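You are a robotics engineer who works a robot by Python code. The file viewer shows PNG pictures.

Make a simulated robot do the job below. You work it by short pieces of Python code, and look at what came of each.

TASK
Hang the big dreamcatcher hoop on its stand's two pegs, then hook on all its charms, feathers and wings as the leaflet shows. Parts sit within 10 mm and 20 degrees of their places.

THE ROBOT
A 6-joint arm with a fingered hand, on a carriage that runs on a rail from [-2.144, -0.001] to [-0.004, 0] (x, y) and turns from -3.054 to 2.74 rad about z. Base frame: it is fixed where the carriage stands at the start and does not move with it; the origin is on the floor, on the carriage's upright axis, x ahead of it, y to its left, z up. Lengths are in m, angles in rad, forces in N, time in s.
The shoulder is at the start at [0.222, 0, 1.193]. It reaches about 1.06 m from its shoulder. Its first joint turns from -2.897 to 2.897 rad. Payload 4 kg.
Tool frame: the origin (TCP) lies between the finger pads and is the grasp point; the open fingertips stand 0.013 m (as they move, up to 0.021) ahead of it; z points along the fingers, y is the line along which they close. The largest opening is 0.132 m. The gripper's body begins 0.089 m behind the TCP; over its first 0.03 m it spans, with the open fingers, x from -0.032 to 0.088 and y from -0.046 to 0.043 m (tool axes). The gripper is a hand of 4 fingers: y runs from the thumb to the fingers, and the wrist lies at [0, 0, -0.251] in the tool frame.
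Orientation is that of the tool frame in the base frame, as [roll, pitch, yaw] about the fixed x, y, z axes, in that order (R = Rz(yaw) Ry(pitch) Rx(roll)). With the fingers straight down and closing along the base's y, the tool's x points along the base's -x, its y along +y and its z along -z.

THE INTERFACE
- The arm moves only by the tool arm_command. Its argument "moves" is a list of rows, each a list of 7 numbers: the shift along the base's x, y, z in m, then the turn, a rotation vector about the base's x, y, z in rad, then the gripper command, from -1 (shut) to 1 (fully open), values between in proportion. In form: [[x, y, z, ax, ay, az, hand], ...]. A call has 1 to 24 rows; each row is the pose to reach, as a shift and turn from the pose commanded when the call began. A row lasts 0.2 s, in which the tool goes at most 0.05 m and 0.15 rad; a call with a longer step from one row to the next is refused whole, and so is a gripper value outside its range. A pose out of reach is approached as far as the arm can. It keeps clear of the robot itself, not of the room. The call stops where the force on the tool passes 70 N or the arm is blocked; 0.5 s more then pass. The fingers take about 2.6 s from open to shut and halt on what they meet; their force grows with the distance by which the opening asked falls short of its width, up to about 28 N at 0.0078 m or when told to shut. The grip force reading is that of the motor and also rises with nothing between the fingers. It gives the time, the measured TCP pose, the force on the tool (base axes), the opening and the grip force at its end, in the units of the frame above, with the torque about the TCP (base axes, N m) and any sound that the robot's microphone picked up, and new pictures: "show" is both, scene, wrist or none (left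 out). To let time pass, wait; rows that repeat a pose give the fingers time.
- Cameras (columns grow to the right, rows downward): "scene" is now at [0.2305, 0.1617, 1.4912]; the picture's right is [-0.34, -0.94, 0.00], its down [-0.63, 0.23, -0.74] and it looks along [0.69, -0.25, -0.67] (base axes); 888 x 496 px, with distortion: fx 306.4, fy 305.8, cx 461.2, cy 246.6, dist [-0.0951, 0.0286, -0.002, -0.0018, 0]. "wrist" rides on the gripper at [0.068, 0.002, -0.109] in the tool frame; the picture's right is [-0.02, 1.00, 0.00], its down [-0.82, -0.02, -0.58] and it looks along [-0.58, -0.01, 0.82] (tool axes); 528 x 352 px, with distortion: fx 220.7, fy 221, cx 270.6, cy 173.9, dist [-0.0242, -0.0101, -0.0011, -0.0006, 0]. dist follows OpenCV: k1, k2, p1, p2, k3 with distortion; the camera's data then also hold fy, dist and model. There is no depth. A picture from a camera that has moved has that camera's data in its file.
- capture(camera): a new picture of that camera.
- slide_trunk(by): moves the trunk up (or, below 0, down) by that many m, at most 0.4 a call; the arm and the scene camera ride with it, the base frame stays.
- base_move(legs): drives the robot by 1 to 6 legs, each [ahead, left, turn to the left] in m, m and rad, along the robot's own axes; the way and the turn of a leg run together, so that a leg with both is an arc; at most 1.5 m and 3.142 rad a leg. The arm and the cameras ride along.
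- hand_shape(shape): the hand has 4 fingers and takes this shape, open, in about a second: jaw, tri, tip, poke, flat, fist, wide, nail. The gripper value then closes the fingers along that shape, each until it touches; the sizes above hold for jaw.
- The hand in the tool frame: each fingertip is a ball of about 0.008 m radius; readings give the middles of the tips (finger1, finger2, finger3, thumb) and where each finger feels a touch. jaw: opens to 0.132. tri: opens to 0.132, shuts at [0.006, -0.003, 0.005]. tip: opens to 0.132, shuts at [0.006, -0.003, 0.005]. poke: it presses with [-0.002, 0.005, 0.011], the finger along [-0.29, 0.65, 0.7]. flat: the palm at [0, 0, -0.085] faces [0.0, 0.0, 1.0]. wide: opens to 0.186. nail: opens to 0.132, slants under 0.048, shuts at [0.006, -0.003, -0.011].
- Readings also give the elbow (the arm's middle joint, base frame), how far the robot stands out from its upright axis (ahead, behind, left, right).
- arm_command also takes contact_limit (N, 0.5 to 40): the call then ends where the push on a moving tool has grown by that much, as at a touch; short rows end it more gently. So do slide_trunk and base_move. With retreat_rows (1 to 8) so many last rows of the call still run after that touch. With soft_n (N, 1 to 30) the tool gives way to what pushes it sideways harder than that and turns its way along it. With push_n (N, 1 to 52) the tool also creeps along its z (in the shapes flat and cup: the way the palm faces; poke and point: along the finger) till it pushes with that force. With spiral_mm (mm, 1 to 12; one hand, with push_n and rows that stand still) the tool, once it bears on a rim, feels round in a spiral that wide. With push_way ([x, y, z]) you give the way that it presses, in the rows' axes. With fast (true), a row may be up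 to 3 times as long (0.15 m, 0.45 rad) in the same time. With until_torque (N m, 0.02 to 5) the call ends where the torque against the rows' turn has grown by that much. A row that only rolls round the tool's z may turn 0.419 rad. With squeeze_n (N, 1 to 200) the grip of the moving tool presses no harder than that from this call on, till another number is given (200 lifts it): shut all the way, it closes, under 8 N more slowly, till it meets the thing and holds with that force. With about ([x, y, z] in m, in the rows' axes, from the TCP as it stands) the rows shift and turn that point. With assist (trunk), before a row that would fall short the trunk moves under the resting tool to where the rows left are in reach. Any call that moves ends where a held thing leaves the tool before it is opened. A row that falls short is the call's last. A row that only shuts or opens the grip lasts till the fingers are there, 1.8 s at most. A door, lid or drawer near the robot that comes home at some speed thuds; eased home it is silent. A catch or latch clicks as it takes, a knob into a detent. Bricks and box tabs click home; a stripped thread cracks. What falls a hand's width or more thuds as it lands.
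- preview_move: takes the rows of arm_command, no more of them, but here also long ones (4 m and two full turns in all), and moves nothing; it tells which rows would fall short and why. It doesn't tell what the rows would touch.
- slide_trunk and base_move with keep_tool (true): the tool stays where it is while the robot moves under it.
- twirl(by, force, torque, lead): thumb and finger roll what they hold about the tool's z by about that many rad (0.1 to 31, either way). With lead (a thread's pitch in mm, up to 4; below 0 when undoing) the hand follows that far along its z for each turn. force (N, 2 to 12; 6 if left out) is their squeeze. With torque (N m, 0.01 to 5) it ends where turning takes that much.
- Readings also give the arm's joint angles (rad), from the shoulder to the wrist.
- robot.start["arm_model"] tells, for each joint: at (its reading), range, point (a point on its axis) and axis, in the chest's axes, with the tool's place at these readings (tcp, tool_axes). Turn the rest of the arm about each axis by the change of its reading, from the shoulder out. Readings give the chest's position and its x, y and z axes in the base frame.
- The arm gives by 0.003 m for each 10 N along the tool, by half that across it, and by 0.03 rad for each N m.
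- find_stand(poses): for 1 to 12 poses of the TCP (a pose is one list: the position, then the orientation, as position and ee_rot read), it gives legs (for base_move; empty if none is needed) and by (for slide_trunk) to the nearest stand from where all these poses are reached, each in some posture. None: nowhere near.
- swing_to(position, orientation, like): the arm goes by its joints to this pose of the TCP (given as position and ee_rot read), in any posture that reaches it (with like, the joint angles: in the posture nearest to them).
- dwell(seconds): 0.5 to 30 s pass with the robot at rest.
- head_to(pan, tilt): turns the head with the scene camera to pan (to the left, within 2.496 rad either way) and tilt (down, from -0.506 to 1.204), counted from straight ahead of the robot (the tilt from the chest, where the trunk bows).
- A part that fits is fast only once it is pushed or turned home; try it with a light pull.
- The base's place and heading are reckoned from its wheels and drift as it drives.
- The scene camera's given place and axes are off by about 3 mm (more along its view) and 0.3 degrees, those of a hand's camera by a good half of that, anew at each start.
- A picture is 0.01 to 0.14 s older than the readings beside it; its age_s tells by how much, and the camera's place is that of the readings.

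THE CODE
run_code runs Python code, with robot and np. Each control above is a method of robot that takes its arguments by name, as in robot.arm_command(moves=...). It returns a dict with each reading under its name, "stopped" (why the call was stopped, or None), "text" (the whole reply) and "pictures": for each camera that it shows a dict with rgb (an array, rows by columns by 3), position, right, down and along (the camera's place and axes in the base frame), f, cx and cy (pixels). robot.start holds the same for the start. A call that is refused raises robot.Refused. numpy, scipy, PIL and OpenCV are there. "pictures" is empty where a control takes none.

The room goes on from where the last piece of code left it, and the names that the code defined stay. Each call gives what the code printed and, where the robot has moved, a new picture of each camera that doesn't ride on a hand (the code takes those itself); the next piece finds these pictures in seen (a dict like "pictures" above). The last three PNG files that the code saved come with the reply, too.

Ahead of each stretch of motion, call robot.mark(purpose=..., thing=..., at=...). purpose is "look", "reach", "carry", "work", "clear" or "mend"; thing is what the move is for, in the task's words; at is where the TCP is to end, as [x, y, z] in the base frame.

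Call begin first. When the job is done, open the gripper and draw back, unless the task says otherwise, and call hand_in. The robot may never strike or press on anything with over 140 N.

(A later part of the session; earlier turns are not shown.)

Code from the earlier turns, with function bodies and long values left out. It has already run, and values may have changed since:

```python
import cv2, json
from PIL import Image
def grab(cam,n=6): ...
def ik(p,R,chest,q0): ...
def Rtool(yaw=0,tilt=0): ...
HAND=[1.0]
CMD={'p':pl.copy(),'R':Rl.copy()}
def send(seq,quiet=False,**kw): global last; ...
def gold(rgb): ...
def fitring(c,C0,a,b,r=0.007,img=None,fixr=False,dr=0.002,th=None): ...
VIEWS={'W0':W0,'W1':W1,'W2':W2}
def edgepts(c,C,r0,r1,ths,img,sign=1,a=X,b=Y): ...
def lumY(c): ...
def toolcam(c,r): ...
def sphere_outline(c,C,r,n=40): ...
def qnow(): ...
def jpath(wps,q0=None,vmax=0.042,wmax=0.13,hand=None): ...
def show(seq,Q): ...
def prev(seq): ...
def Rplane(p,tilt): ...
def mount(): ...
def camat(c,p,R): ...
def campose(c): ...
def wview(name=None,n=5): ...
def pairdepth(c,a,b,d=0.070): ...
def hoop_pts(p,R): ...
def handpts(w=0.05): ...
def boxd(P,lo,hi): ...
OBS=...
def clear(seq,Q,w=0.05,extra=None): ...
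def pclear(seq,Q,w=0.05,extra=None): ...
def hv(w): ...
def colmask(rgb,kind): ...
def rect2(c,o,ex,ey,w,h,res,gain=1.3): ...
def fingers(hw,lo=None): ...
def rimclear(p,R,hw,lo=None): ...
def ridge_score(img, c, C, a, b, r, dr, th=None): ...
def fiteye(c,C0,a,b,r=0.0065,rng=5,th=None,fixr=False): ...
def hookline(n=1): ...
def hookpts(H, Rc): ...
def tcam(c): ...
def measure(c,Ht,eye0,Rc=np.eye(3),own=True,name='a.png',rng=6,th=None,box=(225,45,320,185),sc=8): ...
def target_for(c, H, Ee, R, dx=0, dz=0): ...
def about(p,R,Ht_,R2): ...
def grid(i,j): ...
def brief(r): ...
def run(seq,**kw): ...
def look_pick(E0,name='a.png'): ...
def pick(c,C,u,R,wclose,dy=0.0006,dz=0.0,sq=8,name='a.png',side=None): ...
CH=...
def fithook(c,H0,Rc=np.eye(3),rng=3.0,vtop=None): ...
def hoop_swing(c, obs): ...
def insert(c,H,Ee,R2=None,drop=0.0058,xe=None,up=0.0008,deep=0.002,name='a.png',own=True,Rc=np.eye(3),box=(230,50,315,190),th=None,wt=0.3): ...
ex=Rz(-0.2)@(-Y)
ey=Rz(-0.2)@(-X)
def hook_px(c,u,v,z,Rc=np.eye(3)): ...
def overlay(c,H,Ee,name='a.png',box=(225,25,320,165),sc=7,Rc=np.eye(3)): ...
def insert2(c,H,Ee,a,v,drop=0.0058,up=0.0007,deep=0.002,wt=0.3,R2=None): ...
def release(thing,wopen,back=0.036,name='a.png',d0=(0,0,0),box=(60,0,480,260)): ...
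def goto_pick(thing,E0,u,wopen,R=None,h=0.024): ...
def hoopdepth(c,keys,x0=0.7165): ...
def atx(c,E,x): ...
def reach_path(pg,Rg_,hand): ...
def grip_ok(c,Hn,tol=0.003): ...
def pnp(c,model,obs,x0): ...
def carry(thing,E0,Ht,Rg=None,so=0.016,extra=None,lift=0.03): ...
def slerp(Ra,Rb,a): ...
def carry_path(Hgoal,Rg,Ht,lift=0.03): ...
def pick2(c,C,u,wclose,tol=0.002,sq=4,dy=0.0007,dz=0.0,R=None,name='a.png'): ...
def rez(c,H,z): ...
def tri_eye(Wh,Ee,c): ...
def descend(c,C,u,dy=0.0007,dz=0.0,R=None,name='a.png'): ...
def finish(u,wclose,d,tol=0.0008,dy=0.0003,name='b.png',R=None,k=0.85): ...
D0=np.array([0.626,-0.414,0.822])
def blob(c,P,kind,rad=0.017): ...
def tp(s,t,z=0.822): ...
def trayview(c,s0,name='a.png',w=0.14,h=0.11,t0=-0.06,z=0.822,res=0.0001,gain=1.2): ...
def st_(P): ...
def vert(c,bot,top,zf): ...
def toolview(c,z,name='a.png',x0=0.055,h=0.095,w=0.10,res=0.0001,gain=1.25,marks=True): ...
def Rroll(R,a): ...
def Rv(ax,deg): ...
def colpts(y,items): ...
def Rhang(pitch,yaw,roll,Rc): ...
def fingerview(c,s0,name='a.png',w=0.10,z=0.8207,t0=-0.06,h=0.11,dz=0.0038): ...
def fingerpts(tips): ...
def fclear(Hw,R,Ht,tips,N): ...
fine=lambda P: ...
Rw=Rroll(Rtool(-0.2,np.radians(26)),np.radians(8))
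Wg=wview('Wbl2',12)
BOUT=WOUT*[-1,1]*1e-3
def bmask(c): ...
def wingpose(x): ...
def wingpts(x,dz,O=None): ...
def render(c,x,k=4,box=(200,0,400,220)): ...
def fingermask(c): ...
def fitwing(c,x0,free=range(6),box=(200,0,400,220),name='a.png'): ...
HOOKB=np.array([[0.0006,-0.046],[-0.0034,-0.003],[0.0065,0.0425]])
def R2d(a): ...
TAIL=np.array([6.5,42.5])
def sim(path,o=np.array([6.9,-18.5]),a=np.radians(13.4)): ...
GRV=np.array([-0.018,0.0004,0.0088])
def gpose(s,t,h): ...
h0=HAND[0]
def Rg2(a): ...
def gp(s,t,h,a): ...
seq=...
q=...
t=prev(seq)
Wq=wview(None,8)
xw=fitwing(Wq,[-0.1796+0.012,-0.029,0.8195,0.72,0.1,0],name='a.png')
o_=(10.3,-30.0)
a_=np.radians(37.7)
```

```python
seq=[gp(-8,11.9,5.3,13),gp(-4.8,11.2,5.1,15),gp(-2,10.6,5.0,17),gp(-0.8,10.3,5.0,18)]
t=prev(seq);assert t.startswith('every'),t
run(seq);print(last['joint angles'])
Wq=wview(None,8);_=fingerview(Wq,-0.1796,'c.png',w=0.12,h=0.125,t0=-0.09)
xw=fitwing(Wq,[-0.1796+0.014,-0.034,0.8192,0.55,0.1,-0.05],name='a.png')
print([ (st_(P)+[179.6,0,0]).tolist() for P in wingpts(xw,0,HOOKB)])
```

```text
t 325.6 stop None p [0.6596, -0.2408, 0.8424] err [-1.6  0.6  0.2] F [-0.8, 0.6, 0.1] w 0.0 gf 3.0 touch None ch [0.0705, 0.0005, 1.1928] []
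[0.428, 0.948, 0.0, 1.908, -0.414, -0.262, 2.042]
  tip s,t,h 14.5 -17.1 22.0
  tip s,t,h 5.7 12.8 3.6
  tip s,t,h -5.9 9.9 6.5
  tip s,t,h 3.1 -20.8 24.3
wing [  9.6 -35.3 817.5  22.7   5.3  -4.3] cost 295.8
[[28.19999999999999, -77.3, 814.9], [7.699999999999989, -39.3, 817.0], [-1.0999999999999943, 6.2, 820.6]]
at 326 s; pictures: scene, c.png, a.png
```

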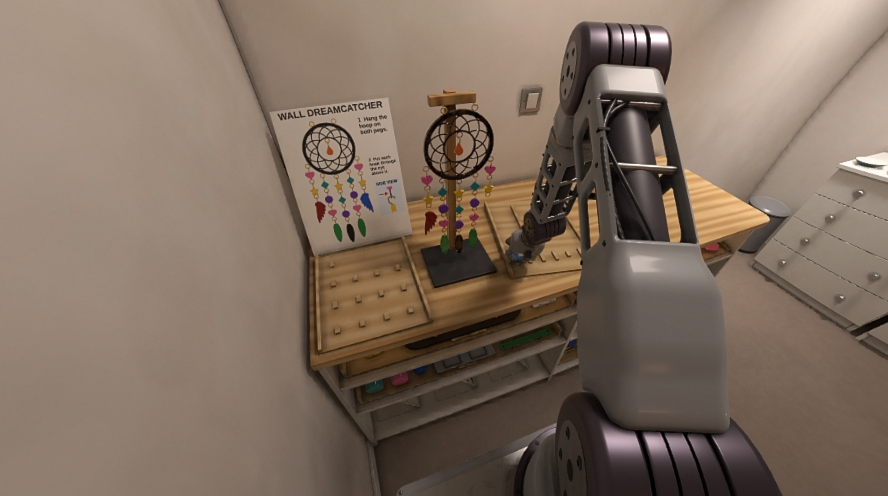

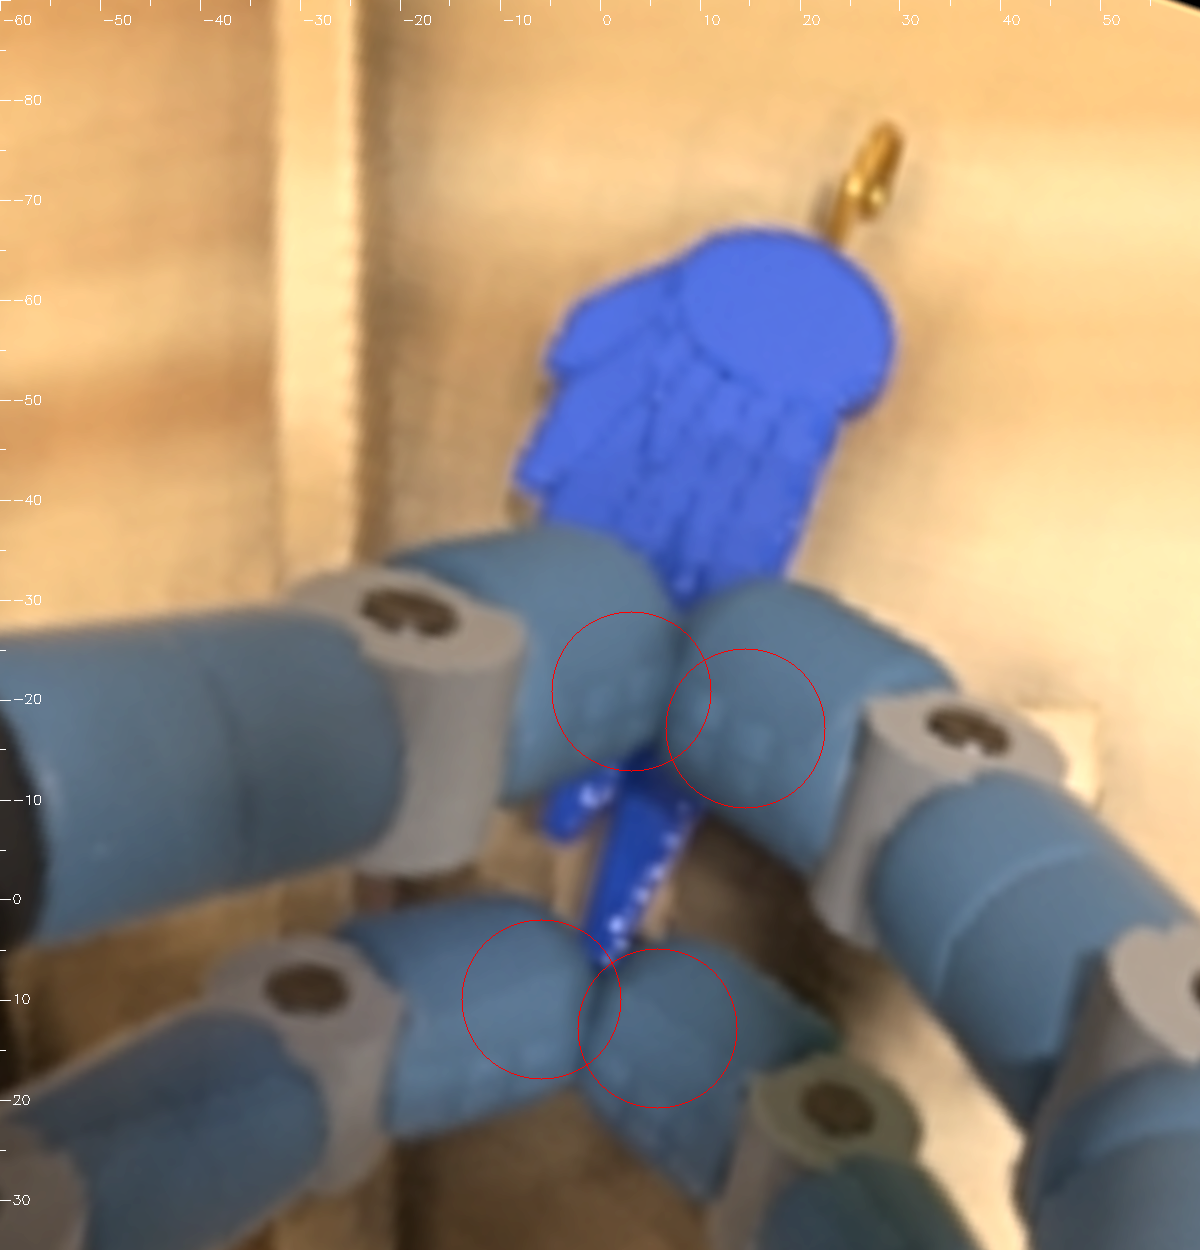

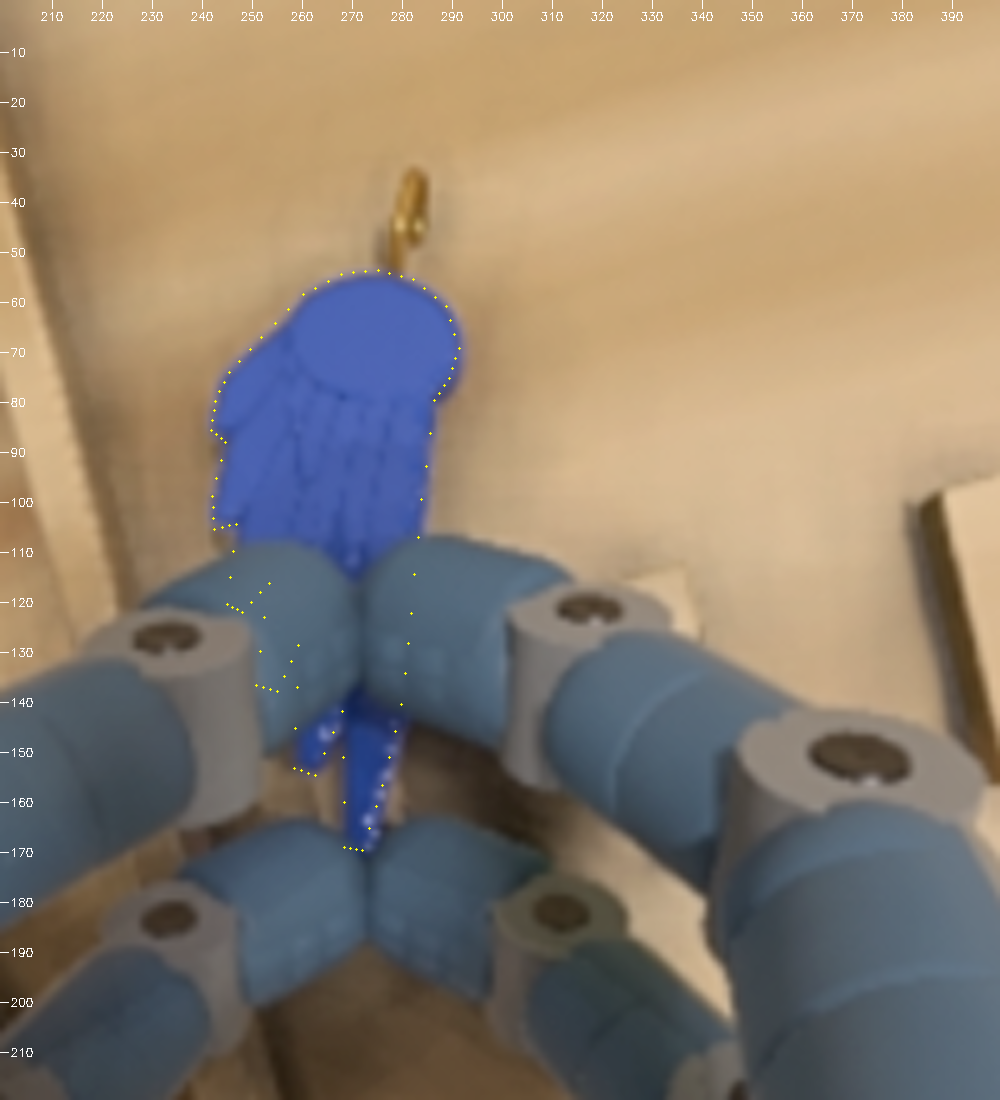

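```python
seq=[gp(-2.2,10.3,5.0,20),gp(-4.8,9.9,5.0,23),gp(-7.4,9.3,5.0,27),gp(-9.2,8.7,5.0,30)]
t=prev(seq);assert t.startswith('every'),t
run(seq);print(last['joint angles'])
Wq=wview(None,8);_=fingerview(Wq,-0.1796,'c.png',w=0.12,h=0.125,t0=-0.09)
xw=fitwing(Wq,[-0.1796+0.014,-0.031,0.8185,0.68,0.1,-0.07],name='a.png')
print([ (st_(P)+[179.6,0,0]).tolist() for P in wingpts(xw,0,HOOKB)])
```

```text
t 326.8 stop None p [0.662, -0.2347, 0.8446] err [-0.4  0.2  1.9] F [-0.8, 0.7, 0.2] w 0.0 gf 3.2 touch None ch [0.0705, 0.0005, 1.1929] []
[0.354, 0.946, 0.0, 1.941, 0.18, -0.323, 1.705]
  tip s,t,h 12.1 -14.8 24.9
  tip s,t,h -2.4 11.9 5.1
  tip s,t,h -13.2 6.7 7.9
  tip s,t,h 1.6 -20.8 27.1
wing [  8.5 -36.5 817.6  25.4   6.4  -4.6] cost 326.5
[[29.099999999999994, -77.6, 814.6], [6.699999999999989, -40.7, 817.0], [-4.200000000000017, 4.4, 821.2]]
at 327 s; pictures: scene, c.png, a.png
```

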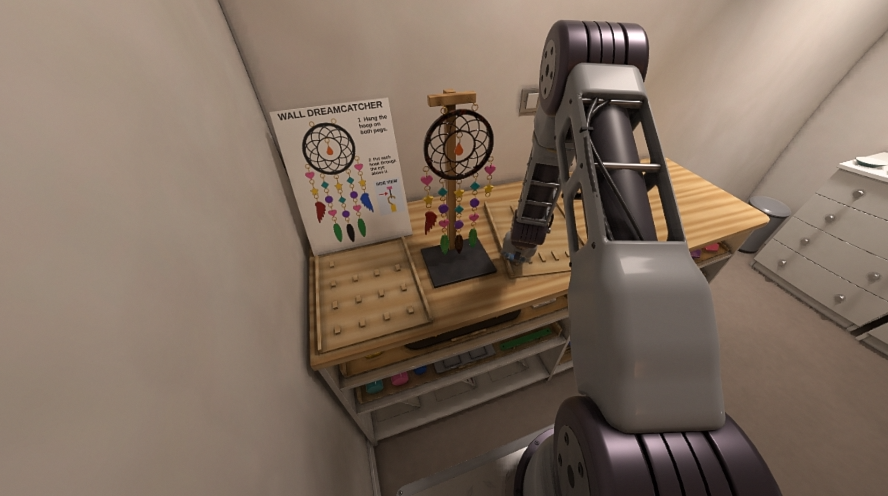

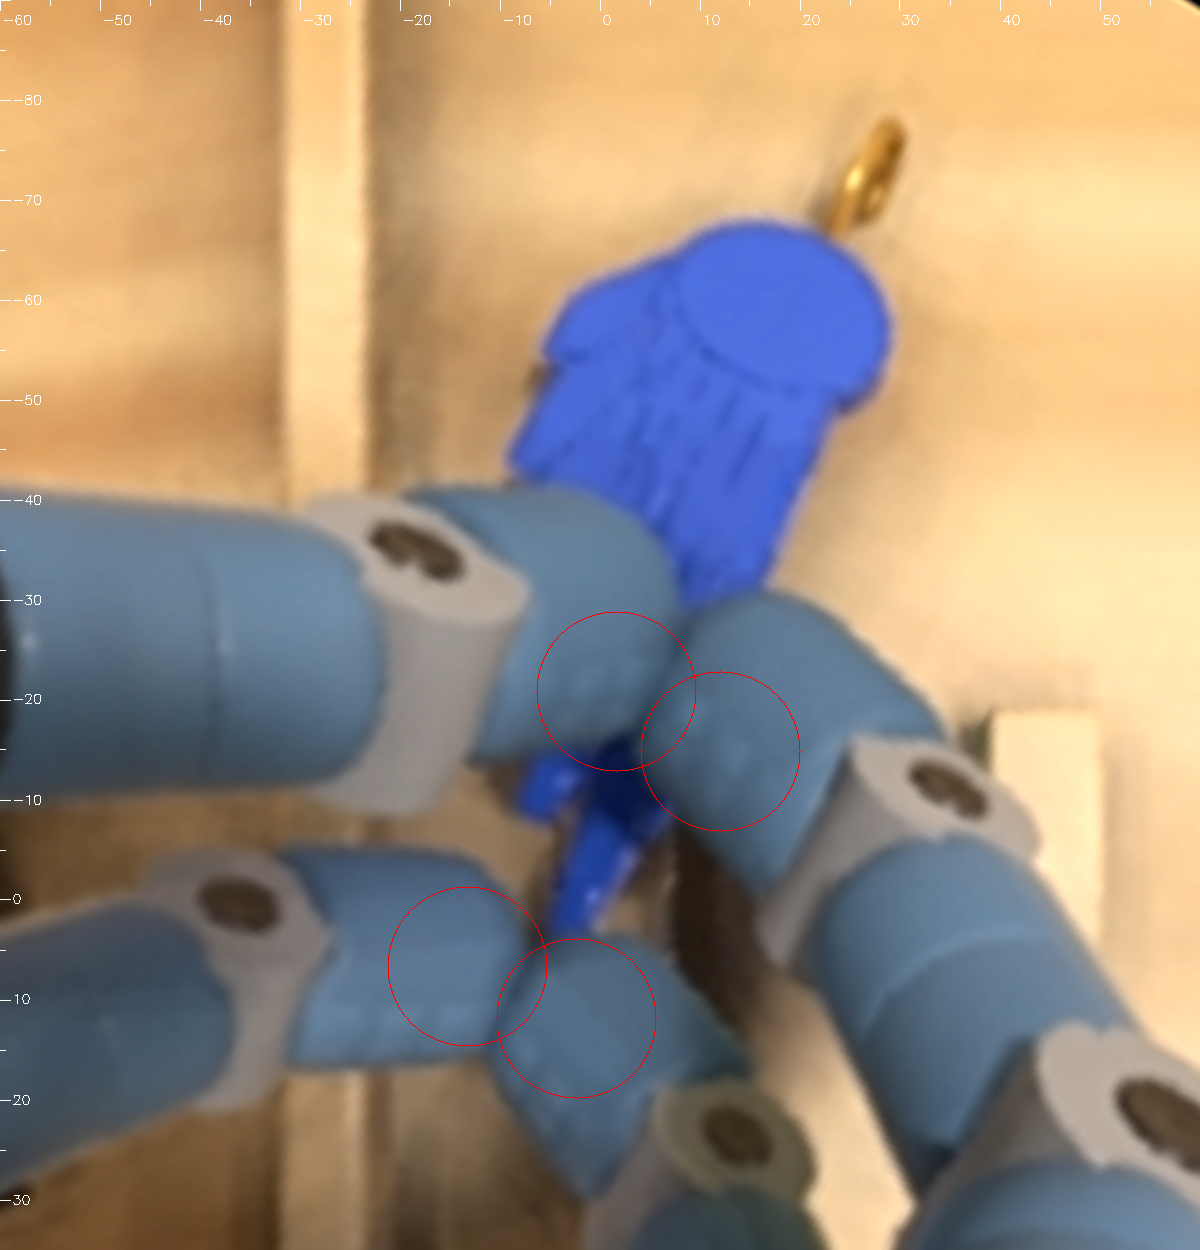

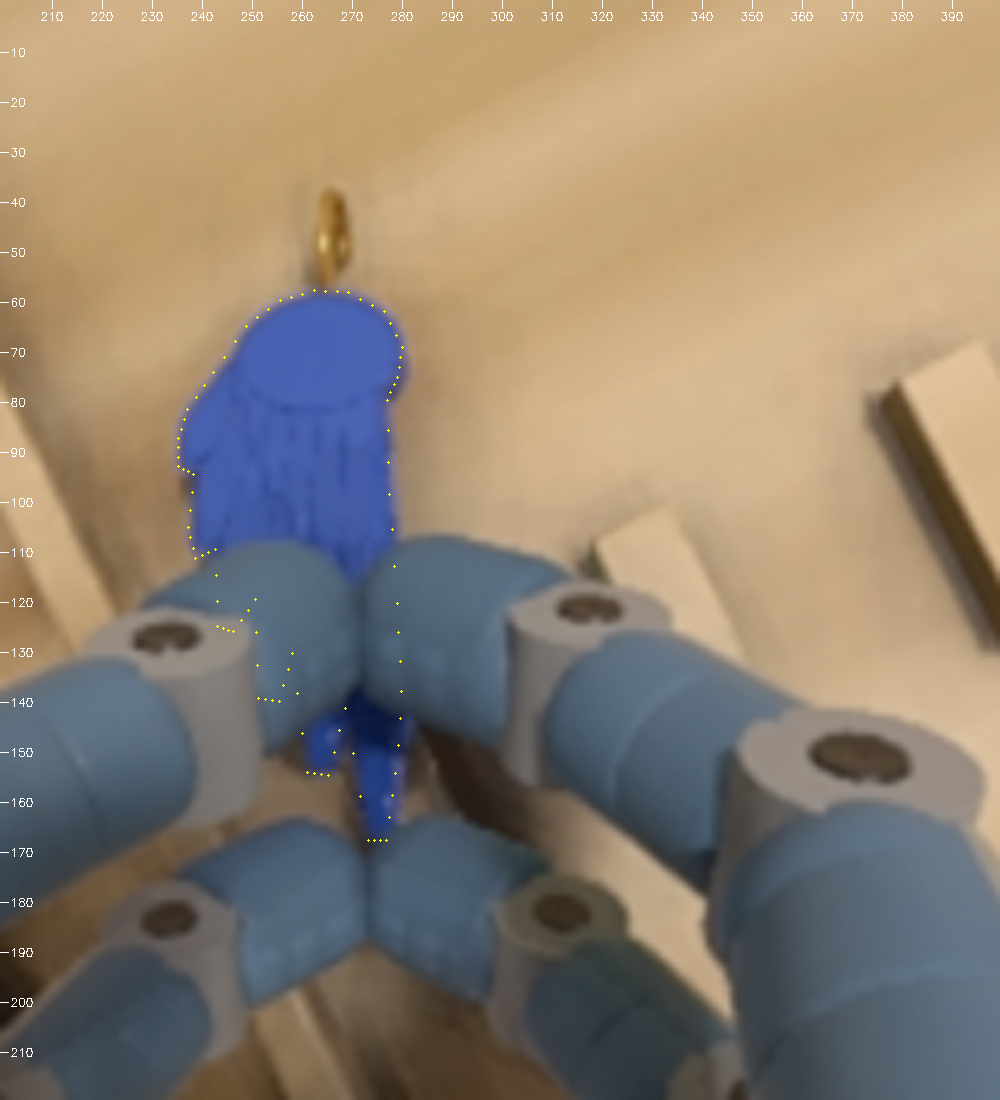

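```python
import inspect
print('BOUT',np.round(np.array(BOUT),4).tolist())
print('HOOKB',HOOKB)
print('xw',xw)
print(CMD,HAND)
```

```text
BOUT [[0.0105, -0.025], [0.0098, -0.021], [0.0083, -0.018], [0.0086, -0.005], [0.0095, 0.01], [0.0101, 0.022], [0.0092, 0.033], [0.0078, 0.042], [0.0053, 0.042], [0.0022, 0.024], [-0.0003, 0.033], [-0.0033, 0.0325], [-0.0053, 0.016], [-0.0073, 0.0225], [-0.0104, 0.022], [-0.0108, 0.008], [-0.014, 0.0124], [-0.0164, 0.0115], [-0.0167, 0.0005], [-0.0198, 0.0015], [-0.0208, -0.003], [-0.02, -0.0105], [-0.0224, -0.012], [-0.0224, -0.016], [-0.021, -0.02], [-0.017, -0.025], [-0.012, -0.031], [-0.007, -0.034], [-0.002, -0.0347], [0.003, -0.0337], [0.008, -0.0303]]
HOOKB [[ 0.0006 -0.046 ]
 [-0.0034 -0.003 ]
 [ 0.0065  0.0425]]
xw [-0.1711 -0.0365  0.8176  0.4435  0.1122 -0.0798]
{'p': array([ 0.6624, -0.2349,  0.8427]), 'R': array([[ 0.6356, -0.6004,  0.4854],
       [-0.5615, -0.791 , -0.2431],
       [ 0.5299, -0.118 , -0.8398]])} [-1.0]
at 327 s; pictures: none, as the robot has not moved
```

```python
c=wview('b_now')
fingerview(c,-0.1796,'a.png',0.12,t0=-0.10,h=0.13)
Image.fromarray(cv2.resize(c['rgb'],None,fx=2,fy=2,interpolation=cv2.INTER_CUBIC)).save('b.png')
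s=grab('scene',4);Image.fromarray(cv2.resize(s['rgb'],None,fx=1.6,fy=1.6,interpolation=cv2.INTER_CUBIC)).save('c.png')
```

```text
  tip s,t,h 12.1 -14.8 24.9
  tip s,t,h -2.4 11.9 5.1
  tip s,t,h -13.2 6.7 7.9
  tip s,t,h 1.6 -20.8 27.1
at 327 s; pictures: a.png, b.png, c.png
```

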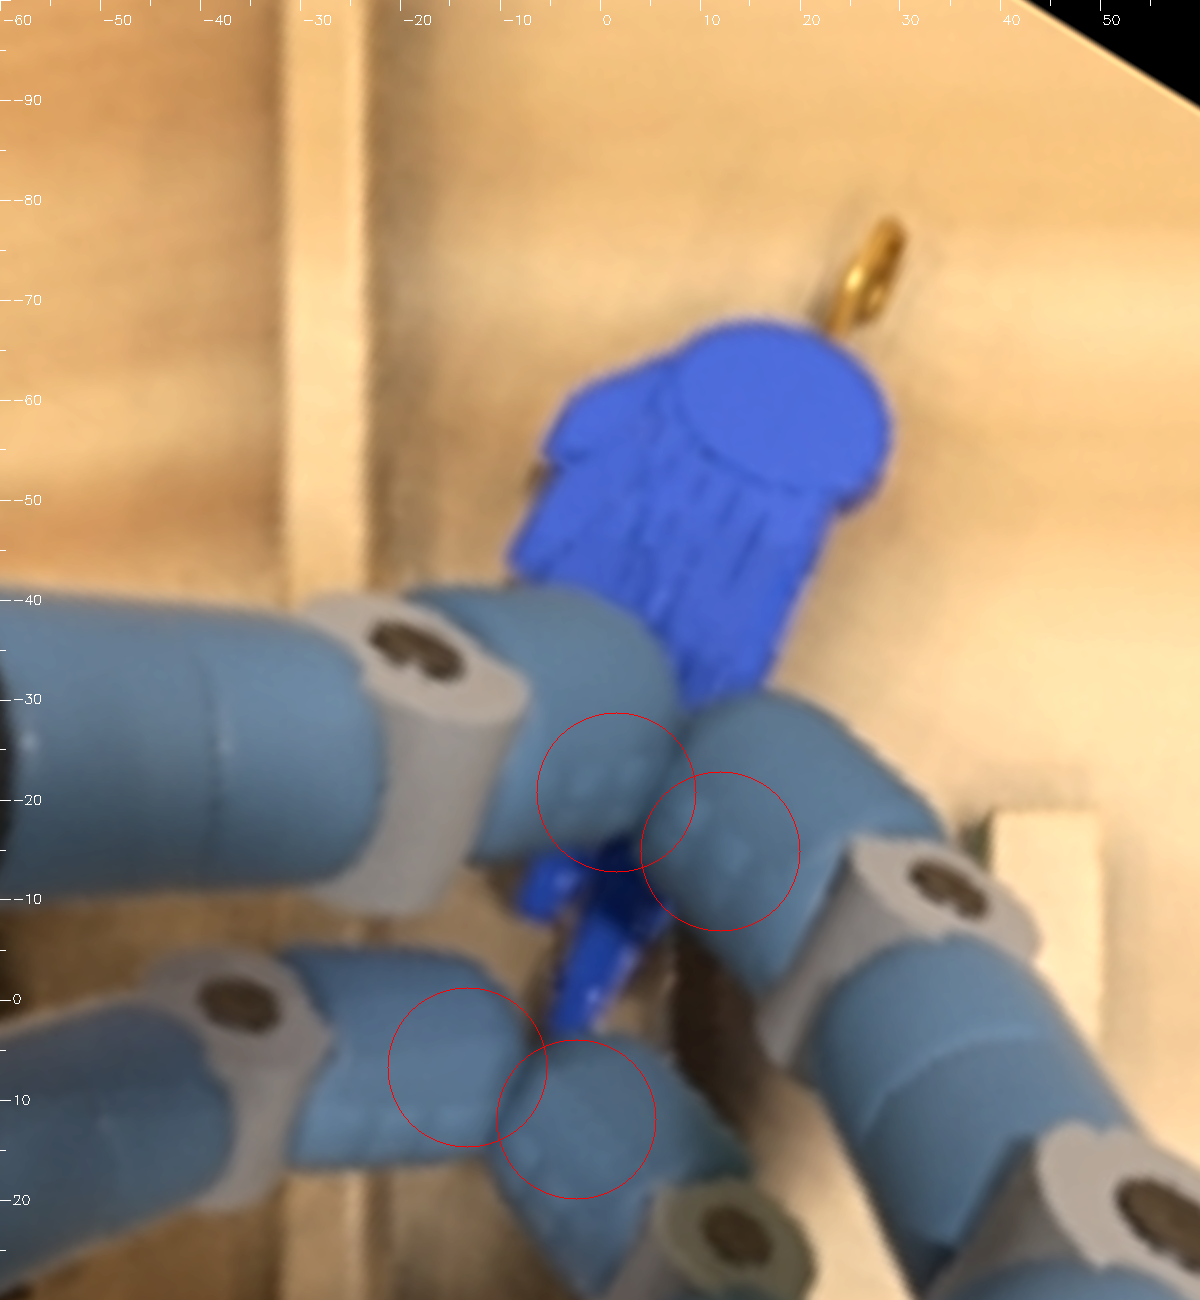

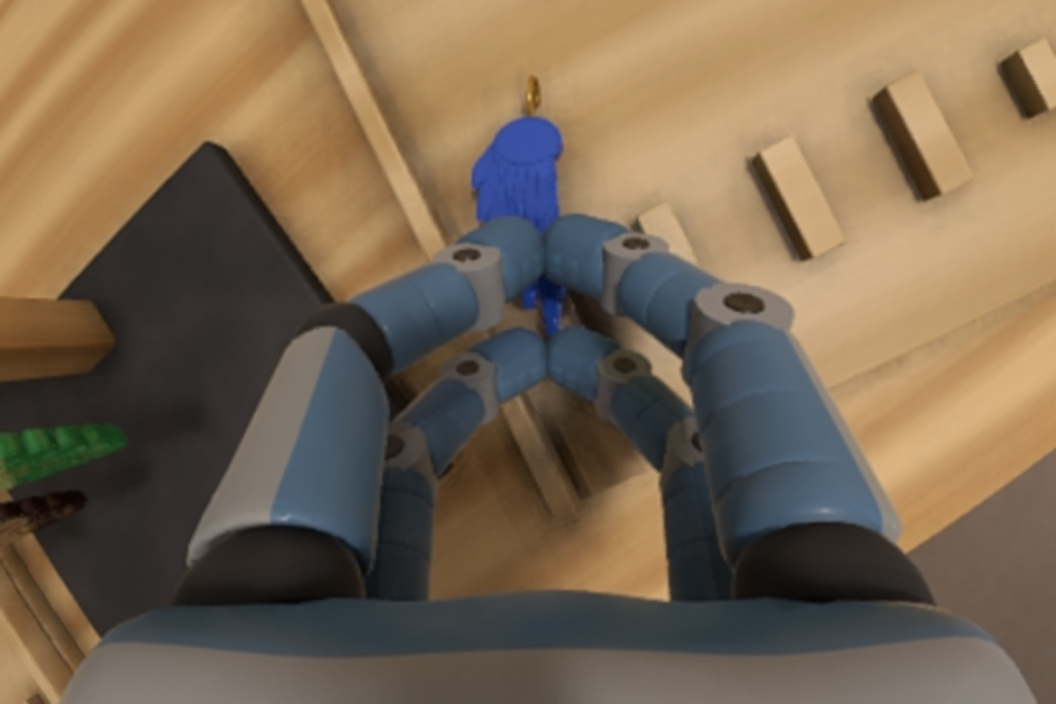

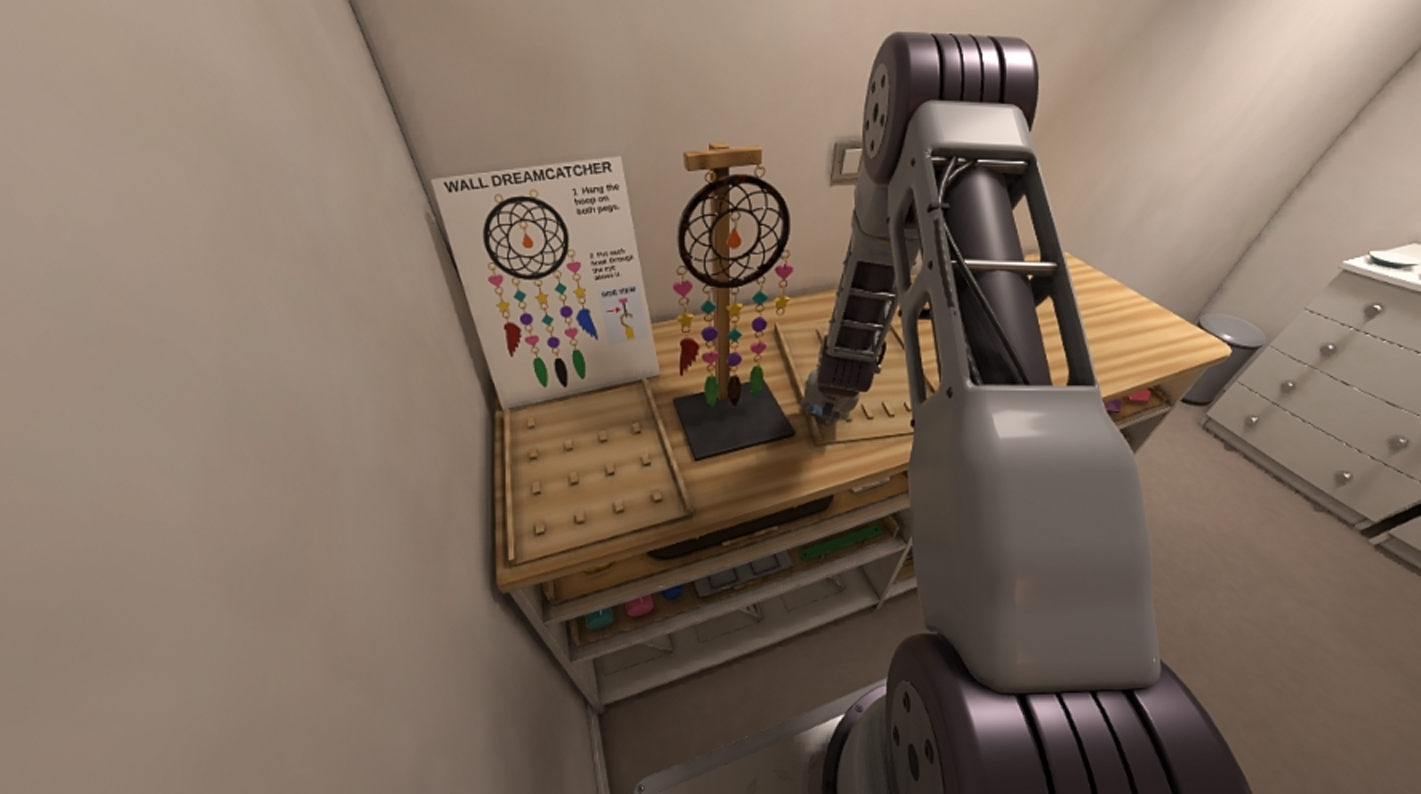

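```python
for k,v in VIEWS.items():
    try:
        r=v['read'];print(k,round(r['opening'],4) if 'opening' in r else [x for x in r.keys()][:0],np.round(np.array(r['fingertips'])*1e3,1).tolist())
    except Exception as e: pass
print(last.keys())
```

```text
W6 [] [[17.5, 87.4, -4.2], [-17.3, 88.6, -5.1], [-18.4, -89.3, -5.3], [17.6, -89.0, -3.5]]
W7 [] [[17.5, 87.4, -4.2], [-17.3, 88.6, -5.1], [-18.4, -89.3, -5.3], [17.6, -89.0, -3.5]]
W8 [] [[17.5, 87.4, -4.2], [-17.3, 88.6, -5.1], [-18.0, -89.6, -4.6], [17.6, -89.0, -3.5]]
W9 [] [[17.5, 87.4, -4.2], [-17.3, 88.6, -5.1], [-18.0, -89.6, -4.6], [19.5, -88.2, -5.1]]
W10 [] [[17.5, 87.4, -4.2], [-18.0, 88.8, -4.0], [-18.0, -89.6, -4.6], [19.5, -88.2, -5.1]]
W11 [] [[17.9, 102.1, -12.7], [-18.1, 101.6, -12.1], [-17.7, -101.3, -12.0], [19.5, -101.0, -14.2]]
W12 [] [[17.9, 102.1, -12.7], [-18.6, 102.2, -13.0], [-18.3, -101.6, -11.2], [19.5, -101.0, -14.2]]
W13 [] [[17.6, 75.0, 5.3], [-17.7, 75.3, 5.4], [-18.0, -75.2, 5.0], [19.2, -75.1, 5.5]]
W14 [] [[18.0, 30.9, 5.1], [-17.3, 30.5, 5.0], [-18.2, -31.2, 5.4], [19.5, -31.0, 5.4]]
W15 [] [[18.3, 26.4, 5.3], [-17.7, 27.0, 5.6], [-18.1, -26.5, 5.0], [19.5, -27.4, 5.4]]
W16 [] [[17.4, 26.7, 4.1], [-17.7, 27.0, 5.6], [-17.8, -27.2, 5.2], [19.5, -27.4, 5.4]]
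W17 [] [[17.6, 20.5, 4.9], [-18.3, 15.0, 2.1], [-17.9, -12.4, 3.1], [19.1, -19.3, 4.9]]
W18 [] [[17.7, 22.1, 4.7], [-18.4, 19.8, 4.7], [-18.5, -19.0, 5.5], [18.6, -21.2, 6.7]]
W19 [] [[18.3, 21.3, 4.8], [-17.8, 13.2, 3.4], [-17.5, -13.9, 3.0], [19.4, -20.0, 4.9]]
W20 [] [[18.3, 21.3, 4.8], [-18.3, 17.2, 3.9], [-18.1, -15.6, 3.9], [19.4, -20.0, 4.9]]
W21 [] [[17.8, 25.1, 4.9], [-18.3, 24.8, 4.6], [-18.1, -24.9, 5.1], [18.8, -26.5, 4.3]]
W22 [] [[17.8, 25.1, 4.9], [-18.3, 24.8, 4.6], [-18.1, -24.9, 5.1], [18.8, -26.5, 4.3]]
Wd [] [[17.5, 20.2, 4.1], [-17.8, 19.8, 5.4], [-18.4, -19.6, 5.1], [18.6, -19.9, 4.6]]
Wg1 [] [[17.4, 20.0, 5.5], [-18.5, 18.5, 5.9], [-17.9, -18.1, 5.4], [18.1, -20.5, 4.5]]
Wg2 [] [[17.5, 21.0, 4.3], [-18.4, 20.5, 3.8], [-18.5, -20.6, 4.9], [18.3, -20.9, 4.8]]
Ww1 [] [[17.7, 26.2, 4.9], [-16.8, 26.1, 4.4], [-17.8, -26.3, 5.4], [19.2, -25.7, 4.9]]
Wb1 [] [[18.4, 20.7, 5.1], [-17.8, 20.5, 5.1], [-18.9, -19.4, 5.5], [18.2, -20.3, 6.4]]
Wbl [] [[18.3, 16.2, 4.8], [-18.3, 16.6, 5.2], [-17.4, -15.8, 5.6], [19.5, -18.0, 5.0]]
Wbl2 [] [[17.7, 9.5, 5.0], [-18.2, 9.4, 4.7], [-18.0, -10.4, 5.1], [19.0, -9.8, 6.3]]
b_now [] [[17.9, 6.1, 5.1], [-18.3, 6.8, 5.5], [-17.5, -5.4, 4.4], [19.1, -6.1, 4.9]]
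dict_keys(['stopped', 'text', 't', 'position', 'ee_rot', 'contact_force', 'moment', 'width', 'gripper_force', 'shape', 'fingertips', 'joint angles', 'elbow', "joints allow a turn about the tool's z of", 'trunk travel left (down, up)', 'robot x, y, heading', 'stands out', 'chest position', 'chest axes', 'head pan, tilt', 'pictures'])
at 327 s; pictures: none, as the robot has not moved
```

```python
S0=-0.1796;ZT=0.8207
def sth(P):
    P=np.atleast_2d(P);d=P-D0
    return np.c_[(d@ex-S0)*1e3,d@ey*1e3,(P[:,2]-ZT)*1e3]
def w3(s,t,h): return tp(S0+s*1e-3,t*1e-3,ZT+h*1e-3)
TY=np.arctan2(-ey[1],-ey[0]);print('tray yaw',TY)
def Rh(yaw,tilt,roll=0): return Rroll(Rtool(TY-np.radians(yaw),np.radians(tilt)),np.radians(roll))
FM=np.array([0.0185,0.0003,0.0088])
def hp(s,t,h,yaw,tilt,roll=0,ref=FM): R=Rh(yaw,tilt,roll);return w3(s,t,h)-R@ref,R
def tipsw(w): y=0.008+w/2;return np.array([[0.018,y,0.005],[-0.018,y,0.005],[-0.018,-y,0.005],[0.019,-y,0.005]])
BX={'rail':([-32,-200,-20],[-24,60,-1.5]),'floor':([-200,-200,-30],[300,60,-13.5]),'blk':([-6.2,-20.5,-20],[5.3,18.6,-5]),'blk2':([38,-20,-20],[50,19,-5])}
def wing2(x):
    O=np.vstack([BOUT[i]+(BOUT[(i+1)%len(BOUT)]-BOUT[i])*a for i in range(len(BOUT)) for a in np.arange(0,1,0.1)])
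    return np.vstack([sth(wingpts(x,dz,O)) for dz in(0.0022,0,-0.0022)])
def chk(p,R,tips,x=None,pr=True):
    P=sth(fingerpts(tips)@R.T+p).reshape(4,-1,3);o={}
    for k,(lo,hi) in BX.items(): o[k]=(boxd(P.reshape(-1,3),np.array(lo),np.array(hi))-8).reshape(4,-1).min(1).round(1)
    if x is not None:
        W=wing2(x);o['wing']=(np.linalg.norm(P[:,:,None]-W[None,None],axis=3).min((1,2))-8).round(1)
    if pr: print('balls',P[:,0].round(1).tolist());print({k:v.tolist() for k,v in o.items()})
    return o
def w2(x,s,t): return sth(wingpts(x,0.0022,np.array([[s,t]])*1e-3))[0]
xw=fitwing(c,xw,name='a.png')
print('top face pts',[w2(xw,*q).round(1).tolist() for q in[(-21,-20),(-17,-25),(10.5,-25),(-17,9),(9.5,9),(-3.4,-3),(0.6,-43),(6.5,42)]])
m=w2(xw,-3.5,-24);print(m)
for yaw in (27,33):
    p,R=hp(m[0],m[1],-4,yaw,-21,0);chk(p,R,tipsw(0.038),xw);print(ik(p,R,CH,[0.35,1.1,0,1.3,0,0.8,1.9]))
print(qnow())
```

```text
tray yaw -0.2
wing [  8.5 -36.6 817.6  25.4   6.4  -4.6] cost 327.6
top face pts [[-1.8, -63.7, -4.8], [4.0, -66.5, -4.6], [28.6, -54.8, -1.3], [-10.8, -36.0, -2.4], [12.9, -24.7, 0.8], [6.6, -40.9, -1.5], [27.6, -75.1, -3.7], [-4.2, 3.7, 2.6]]
[ 15.6542 -59.8364  -2.9558]
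balls [[39.8, -47.0, -3.8], [24.5, -17.1, 9.1], [-23.6, -41.6, 9.1], [-7.9, -72.4, -4.2]]
{'rail': [55.8, 41.6, 2.6, 3.8], 'floor': [1.7, 14.6, 14.6, 1.3], 'blk': [35.5, 15.8, 22.8, 43.9], 'blk2': [19.0, 11.5, 58.8, 61.7], 'wing': [5.1, 7.9, 10.4, 2.6]}
(array([0.4167, 1.4227, 0.    , 0.6611, 0.0916, 1.4141, 1.7948]), np.float64(2.166548356095186e-09))
balls [[38.3, -44.6, -3.8], [20.0, -16.4, 9.1], [-25.3, -45.8, 9.1], [-6.5, -74.8, -4.2]]
{'rail': [54.3, 37.2, 2.6, 5.7], 'floor': [1.7, 14.6, 14.6, 1.3], 'blk': [32.9, 12.3, 26.7, 46.3], 'blk2': [16.3, 14.7, 61.8, 62.6], 'wing': [5.3, 4.6, 11.7, 4.0]}
(array([0.4265, 1.4116, 0.    , 0.6857, 0.1251, 1.3917, 1.8764]), np.float64(1.3878612151195421e-08))
[ 0.3551  0.9485  0.      1.9388  0.1884 -0.3223  1.7029]
at 327 s; pictures: a.png
```

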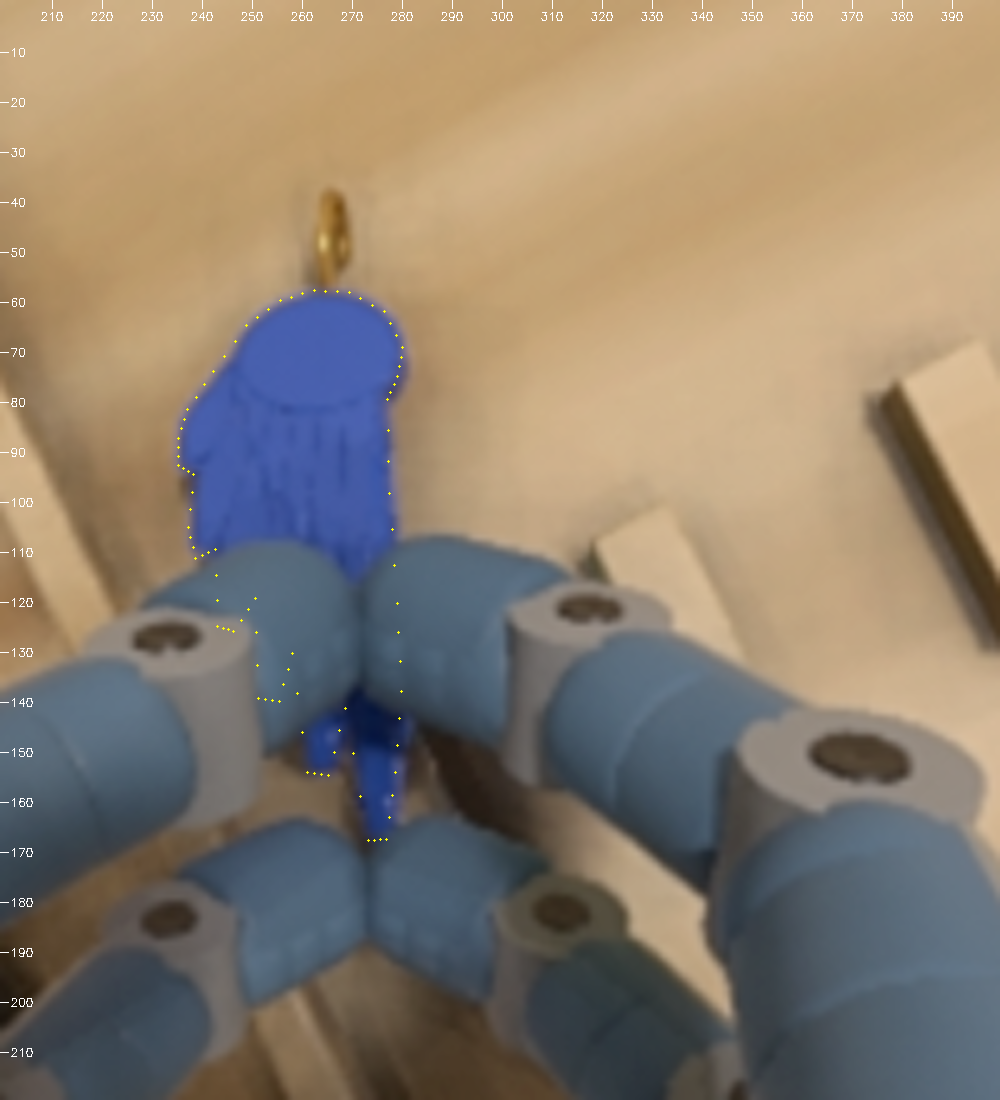

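```python
W=0.038
p0,R0=CMD['p'].copy(),CMD['R'].copy()
pA,RA=hp(15.7,-59.8,3.0,28,-20.5,0)
pB,RB_=hp(15.0,-57.0,13.0,28,-14,0)
pM,RM=hp(10.0,-42.0,24.0,22,10,0)
p1=p0+np.array([-0.001,0.0006,0.010])
gq=[0.4167,1.4227,0,0.6611,0.0916,1.4141,1.7948]
seq,Q=jpath([(p1,R0,None,-1.0),(pM,RM,[0.38,1.1,0,1.4,0,0.4,1.7],hv(0.03)),(pB,RB_,gq,hv(W)),(pA,RA,gq,hv(W))])
print(len(seq));print(np.round(Q,2))
cl=clear(seq,Q,0.04);print({k:(v*1e3).round().min() for k,v in cl.items()})
for p,R,h in seq:
    o=chk(p,R,tipsw(max(0,(h+1)/2*0.132)),xw,False);print({k:float(v.min()) for k,v in o.items()})
print(prev(seq))
```

```text
11
[[ 0.35  0.93  0.    1.95  0.19 -0.29  1.7 ]
 [ 0.36  0.94  0.    1.87  0.11 -0.12  1.75]
 [ 0.36  0.96  0.    1.77  0.01  0.06  1.81]
 [ 0.36  0.98  0.    1.66 -0.06  0.25  1.85]
 [ 0.37  1.    0.    1.55 -0.09  0.44  1.87]
 [ 0.37  1.04  0.    1.42 -0.07  0.62  1.86]
 [ 0.39  1.11  0.    1.27 -0.01  0.81  1.84]
 [ 0.4   1.18  0.    1.11  0.04  0.99  1.83]
 [ 0.41  1.27  0.    0.94  0.08  1.18  1.81]
 [ 0.41  1.36  0.    0.77  0.09  1.33  1.81]
 [ 0.42  1.4   0.    0.7   0.1   1.39  1.81]]
{'dream': np.float64(12.0), 'stand': np.float64(88.0), 'post': np.float64(118.0), 'wall': np.float64(459.0), 'table': np.float64(-8.0), 'leaflet': np.float64(314.0)}
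{'rail': 8.3, 'floor': 17.5, 'blk': 9.0, 'blk2': 34.4, 'wing': 6.9}
{'rail': 2.4, 'floor': 11.3, 'blk': 2.9, 'blk2': 32.3, 'wing': 3.2}
{'rail': 2.3, 'floor': 10.8, 'blk': 2.3, 'blk2': 28.2, 'wing': -2.6}
{'rail': 5.2, 'floor': 15.5, 'blk': 7.1, 'blk2': 23.4, 'wing': 2.6}
{'rail': 12.0, 'floor': 24.0, 'blk': 19.4, 'blk2': 22.3, 'wing': 15.0}
{'rail': 16.5, 'floor': 27.9, 'blk': 22.4, 'blk2': 23.3, 'wing': 16.7}
{'rail': 15.8, 'floor': 25.7, 'blk': 23.0, 'blk2': 22.4, 'wing': 17.0}
{'rail': 14.2, 'floor': 20.5, 'blk': 23.8, 'blk2': 21.7, 'wing': 12.3}
{'rail': 13.1, 'floor': 18.2, 'blk': 24.0, 'blk2': 22.0, 'wing': 11.8}
{'rail': 9.6, 'floor': 11.6, 'blk': 21.2, 'blk2': 19.3, 'wing': 7.5}
{'rail': 8.0, 'floor': 8.3, 'blk': 19.8, 'blk2': 17.2, 'wing': 5.2}
every row is in reach
fingertips at the last pose, as now bent (base frame): [[0.714, -0.27, 0.828], [0.688, -0.249, 0.84], [0.696, -0.24, 0.84], [0.722, -0.262, 0.828]]
at 327 s; pictures: scene
```

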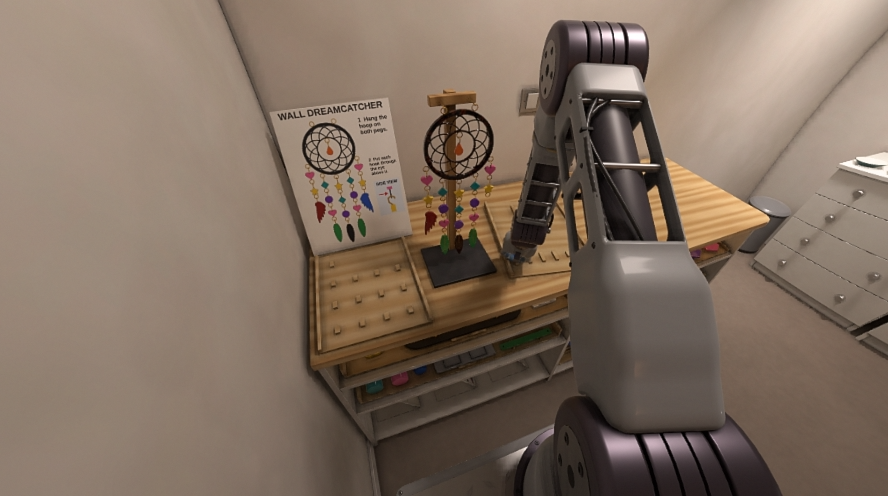

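```python
def lowball(p,R,h):
    tips=tipsw(max(0,(h+1)/2*0.132))+[0,0.0006,0.0038];return sth(tips@R.T+p)[:,2].min()
def lift_path(seq,hs):
    return [(p+[0,0,(hh-lowball(p,R,h))*1e-3],R,h) for (p,R,h),hh in zip(seq,hs)]
print([round(lowball(*s),1) for s in seq])
seq2=lift_path(seq,[13,17,20,22,23,23,21,17,12,6.5,lowball(*seq[-1])])
q=qnow();Q2=[]
for (p,R,h),g in zip(seq2,Q):
    q,e=ik(p,R,CH,g);Q2.append(q);o=chk(p,R,tipsw(max(0,(h+1)/2*0.132)),xw,False);print(np.round(q,2),round(e,5),sth(p).round(0),{k:float(v.min()) for k,v in o.items()})
cl=clear(seq2,Q2,0.04);print((cl['dream']*1e3).round(),OBS['dream'])
print(prev(seq2))
```

```text
[np.float64(12.0), np.float64(5.8), np.float64(5.3), np.float64(10.0), np.float64(18.5), np.float64(22.4), np.float64(20.2), np.float64(15.0), np.float64(12.7), np.float64(6.1), np.float64(2.8)]
[ 0.35  0.92  0.    1.95  0.19 -0.29  1.7 ] 0.0 [[-5.  3. 31.]] {'rail': 9.3, 'floor': 18.5, 'blk': 10.0, 'blk2': 35.0, 'wing': 7.5}
[ 0.36  0.91  0.    1.88  0.12 -0.11  1.74] 0.0 [[-14.  -2.  34.]] {'rail': 13.6, 'floor': 22.5, 'blk': 14.0, 'blk2': 40.3, 'wing': 9.8}
[0.36 0.93 0.   1.78 0.01 0.08 1.81] 0.0 [[-14. -10.  36.]] {'rail': 16.7, 'floor': 25.5, 'blk': 17.0, 'blk2': 38.9, 'wing': 9.8}
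[ 0.36  0.95  0.    1.67 -0.06  0.26  1.85] 0.0 [[ -7. -18.  36.]] {'rail': 17.1, 'floor': 27.5, 'blk': 19.0, 'blk2': 33.3, 'wing': 12.8}
[ 0.37  0.99  0.    1.55 -0.09  0.44  1.87] 0.0 [[  3. -25.  35.]] {'rail': 16.5, 'floor': 28.5, 'blk': 23.4, 'blk2': 25.9, 'wing': 18.5}
[ 0.37  1.04  0.    1.42 -0.07  0.62  1.86] 0.0 [[  9. -30.  34.]] {'rail': 17.0, 'floor': 28.5, 'blk': 22.9, 'blk2': 23.8, 'wing': 17.2}
[ 0.39  1.11  0.    1.28 -0.01  0.81  1.84] 0.0 [[ 11. -35.  31.]] {'rail': 16.5, 'floor': 26.5, 'blk': 23.6, 'blk2': 23.1, 'wing': 17.7}
[0.4  1.18 0.   1.12 0.04 1.   1.83] 0.0 [[  8. -39.  29.]] {'rail': 16.2, 'floor': 22.5, 'blk': 25.5, 'blk2': 23.2, 'wing': 14.3}
[0.41 1.27 0.   0.94 0.08 1.18 1.81] 0.0 [[  7. -44.  25.]] {'rail': 12.7, 'floor': 17.5, 'blk': 23.4, 'blk2': 21.6, 'wing': 11.2}
[0.41 1.35 0.   0.77 0.09 1.33 1.81] 0.0 [[  8. -47.  21.]] {'rail': 9.8, 'floor': 12.0, 'blk': 21.5, 'blk2': 19.6, 'wing': 7.7}
[0.42 1.4  0.   0.7  0.1  1.39 1.81] 0.0 [[  9. -47.  18.]] {'rail': 8.0, 'floor': 8.3, 'blk': 19.8, 'blk2': 17.2, 'wing': 5.2}
[35. 25. 19. 25. 14. 12. 20. 29. 34. 39. 42.] ([0.709, -0.168, 0.84], [0.723, 0.031, 1.29])
every row is in reach
fingertips at the last pose, as now bent (base frame): [[0.714, -0.27, 0.828], [0.688, -0.249, 0.84], [0.696, -0.24, 0.84], [0.722, -0.262, 0.828]]
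at 327 s; pictures: scene
```

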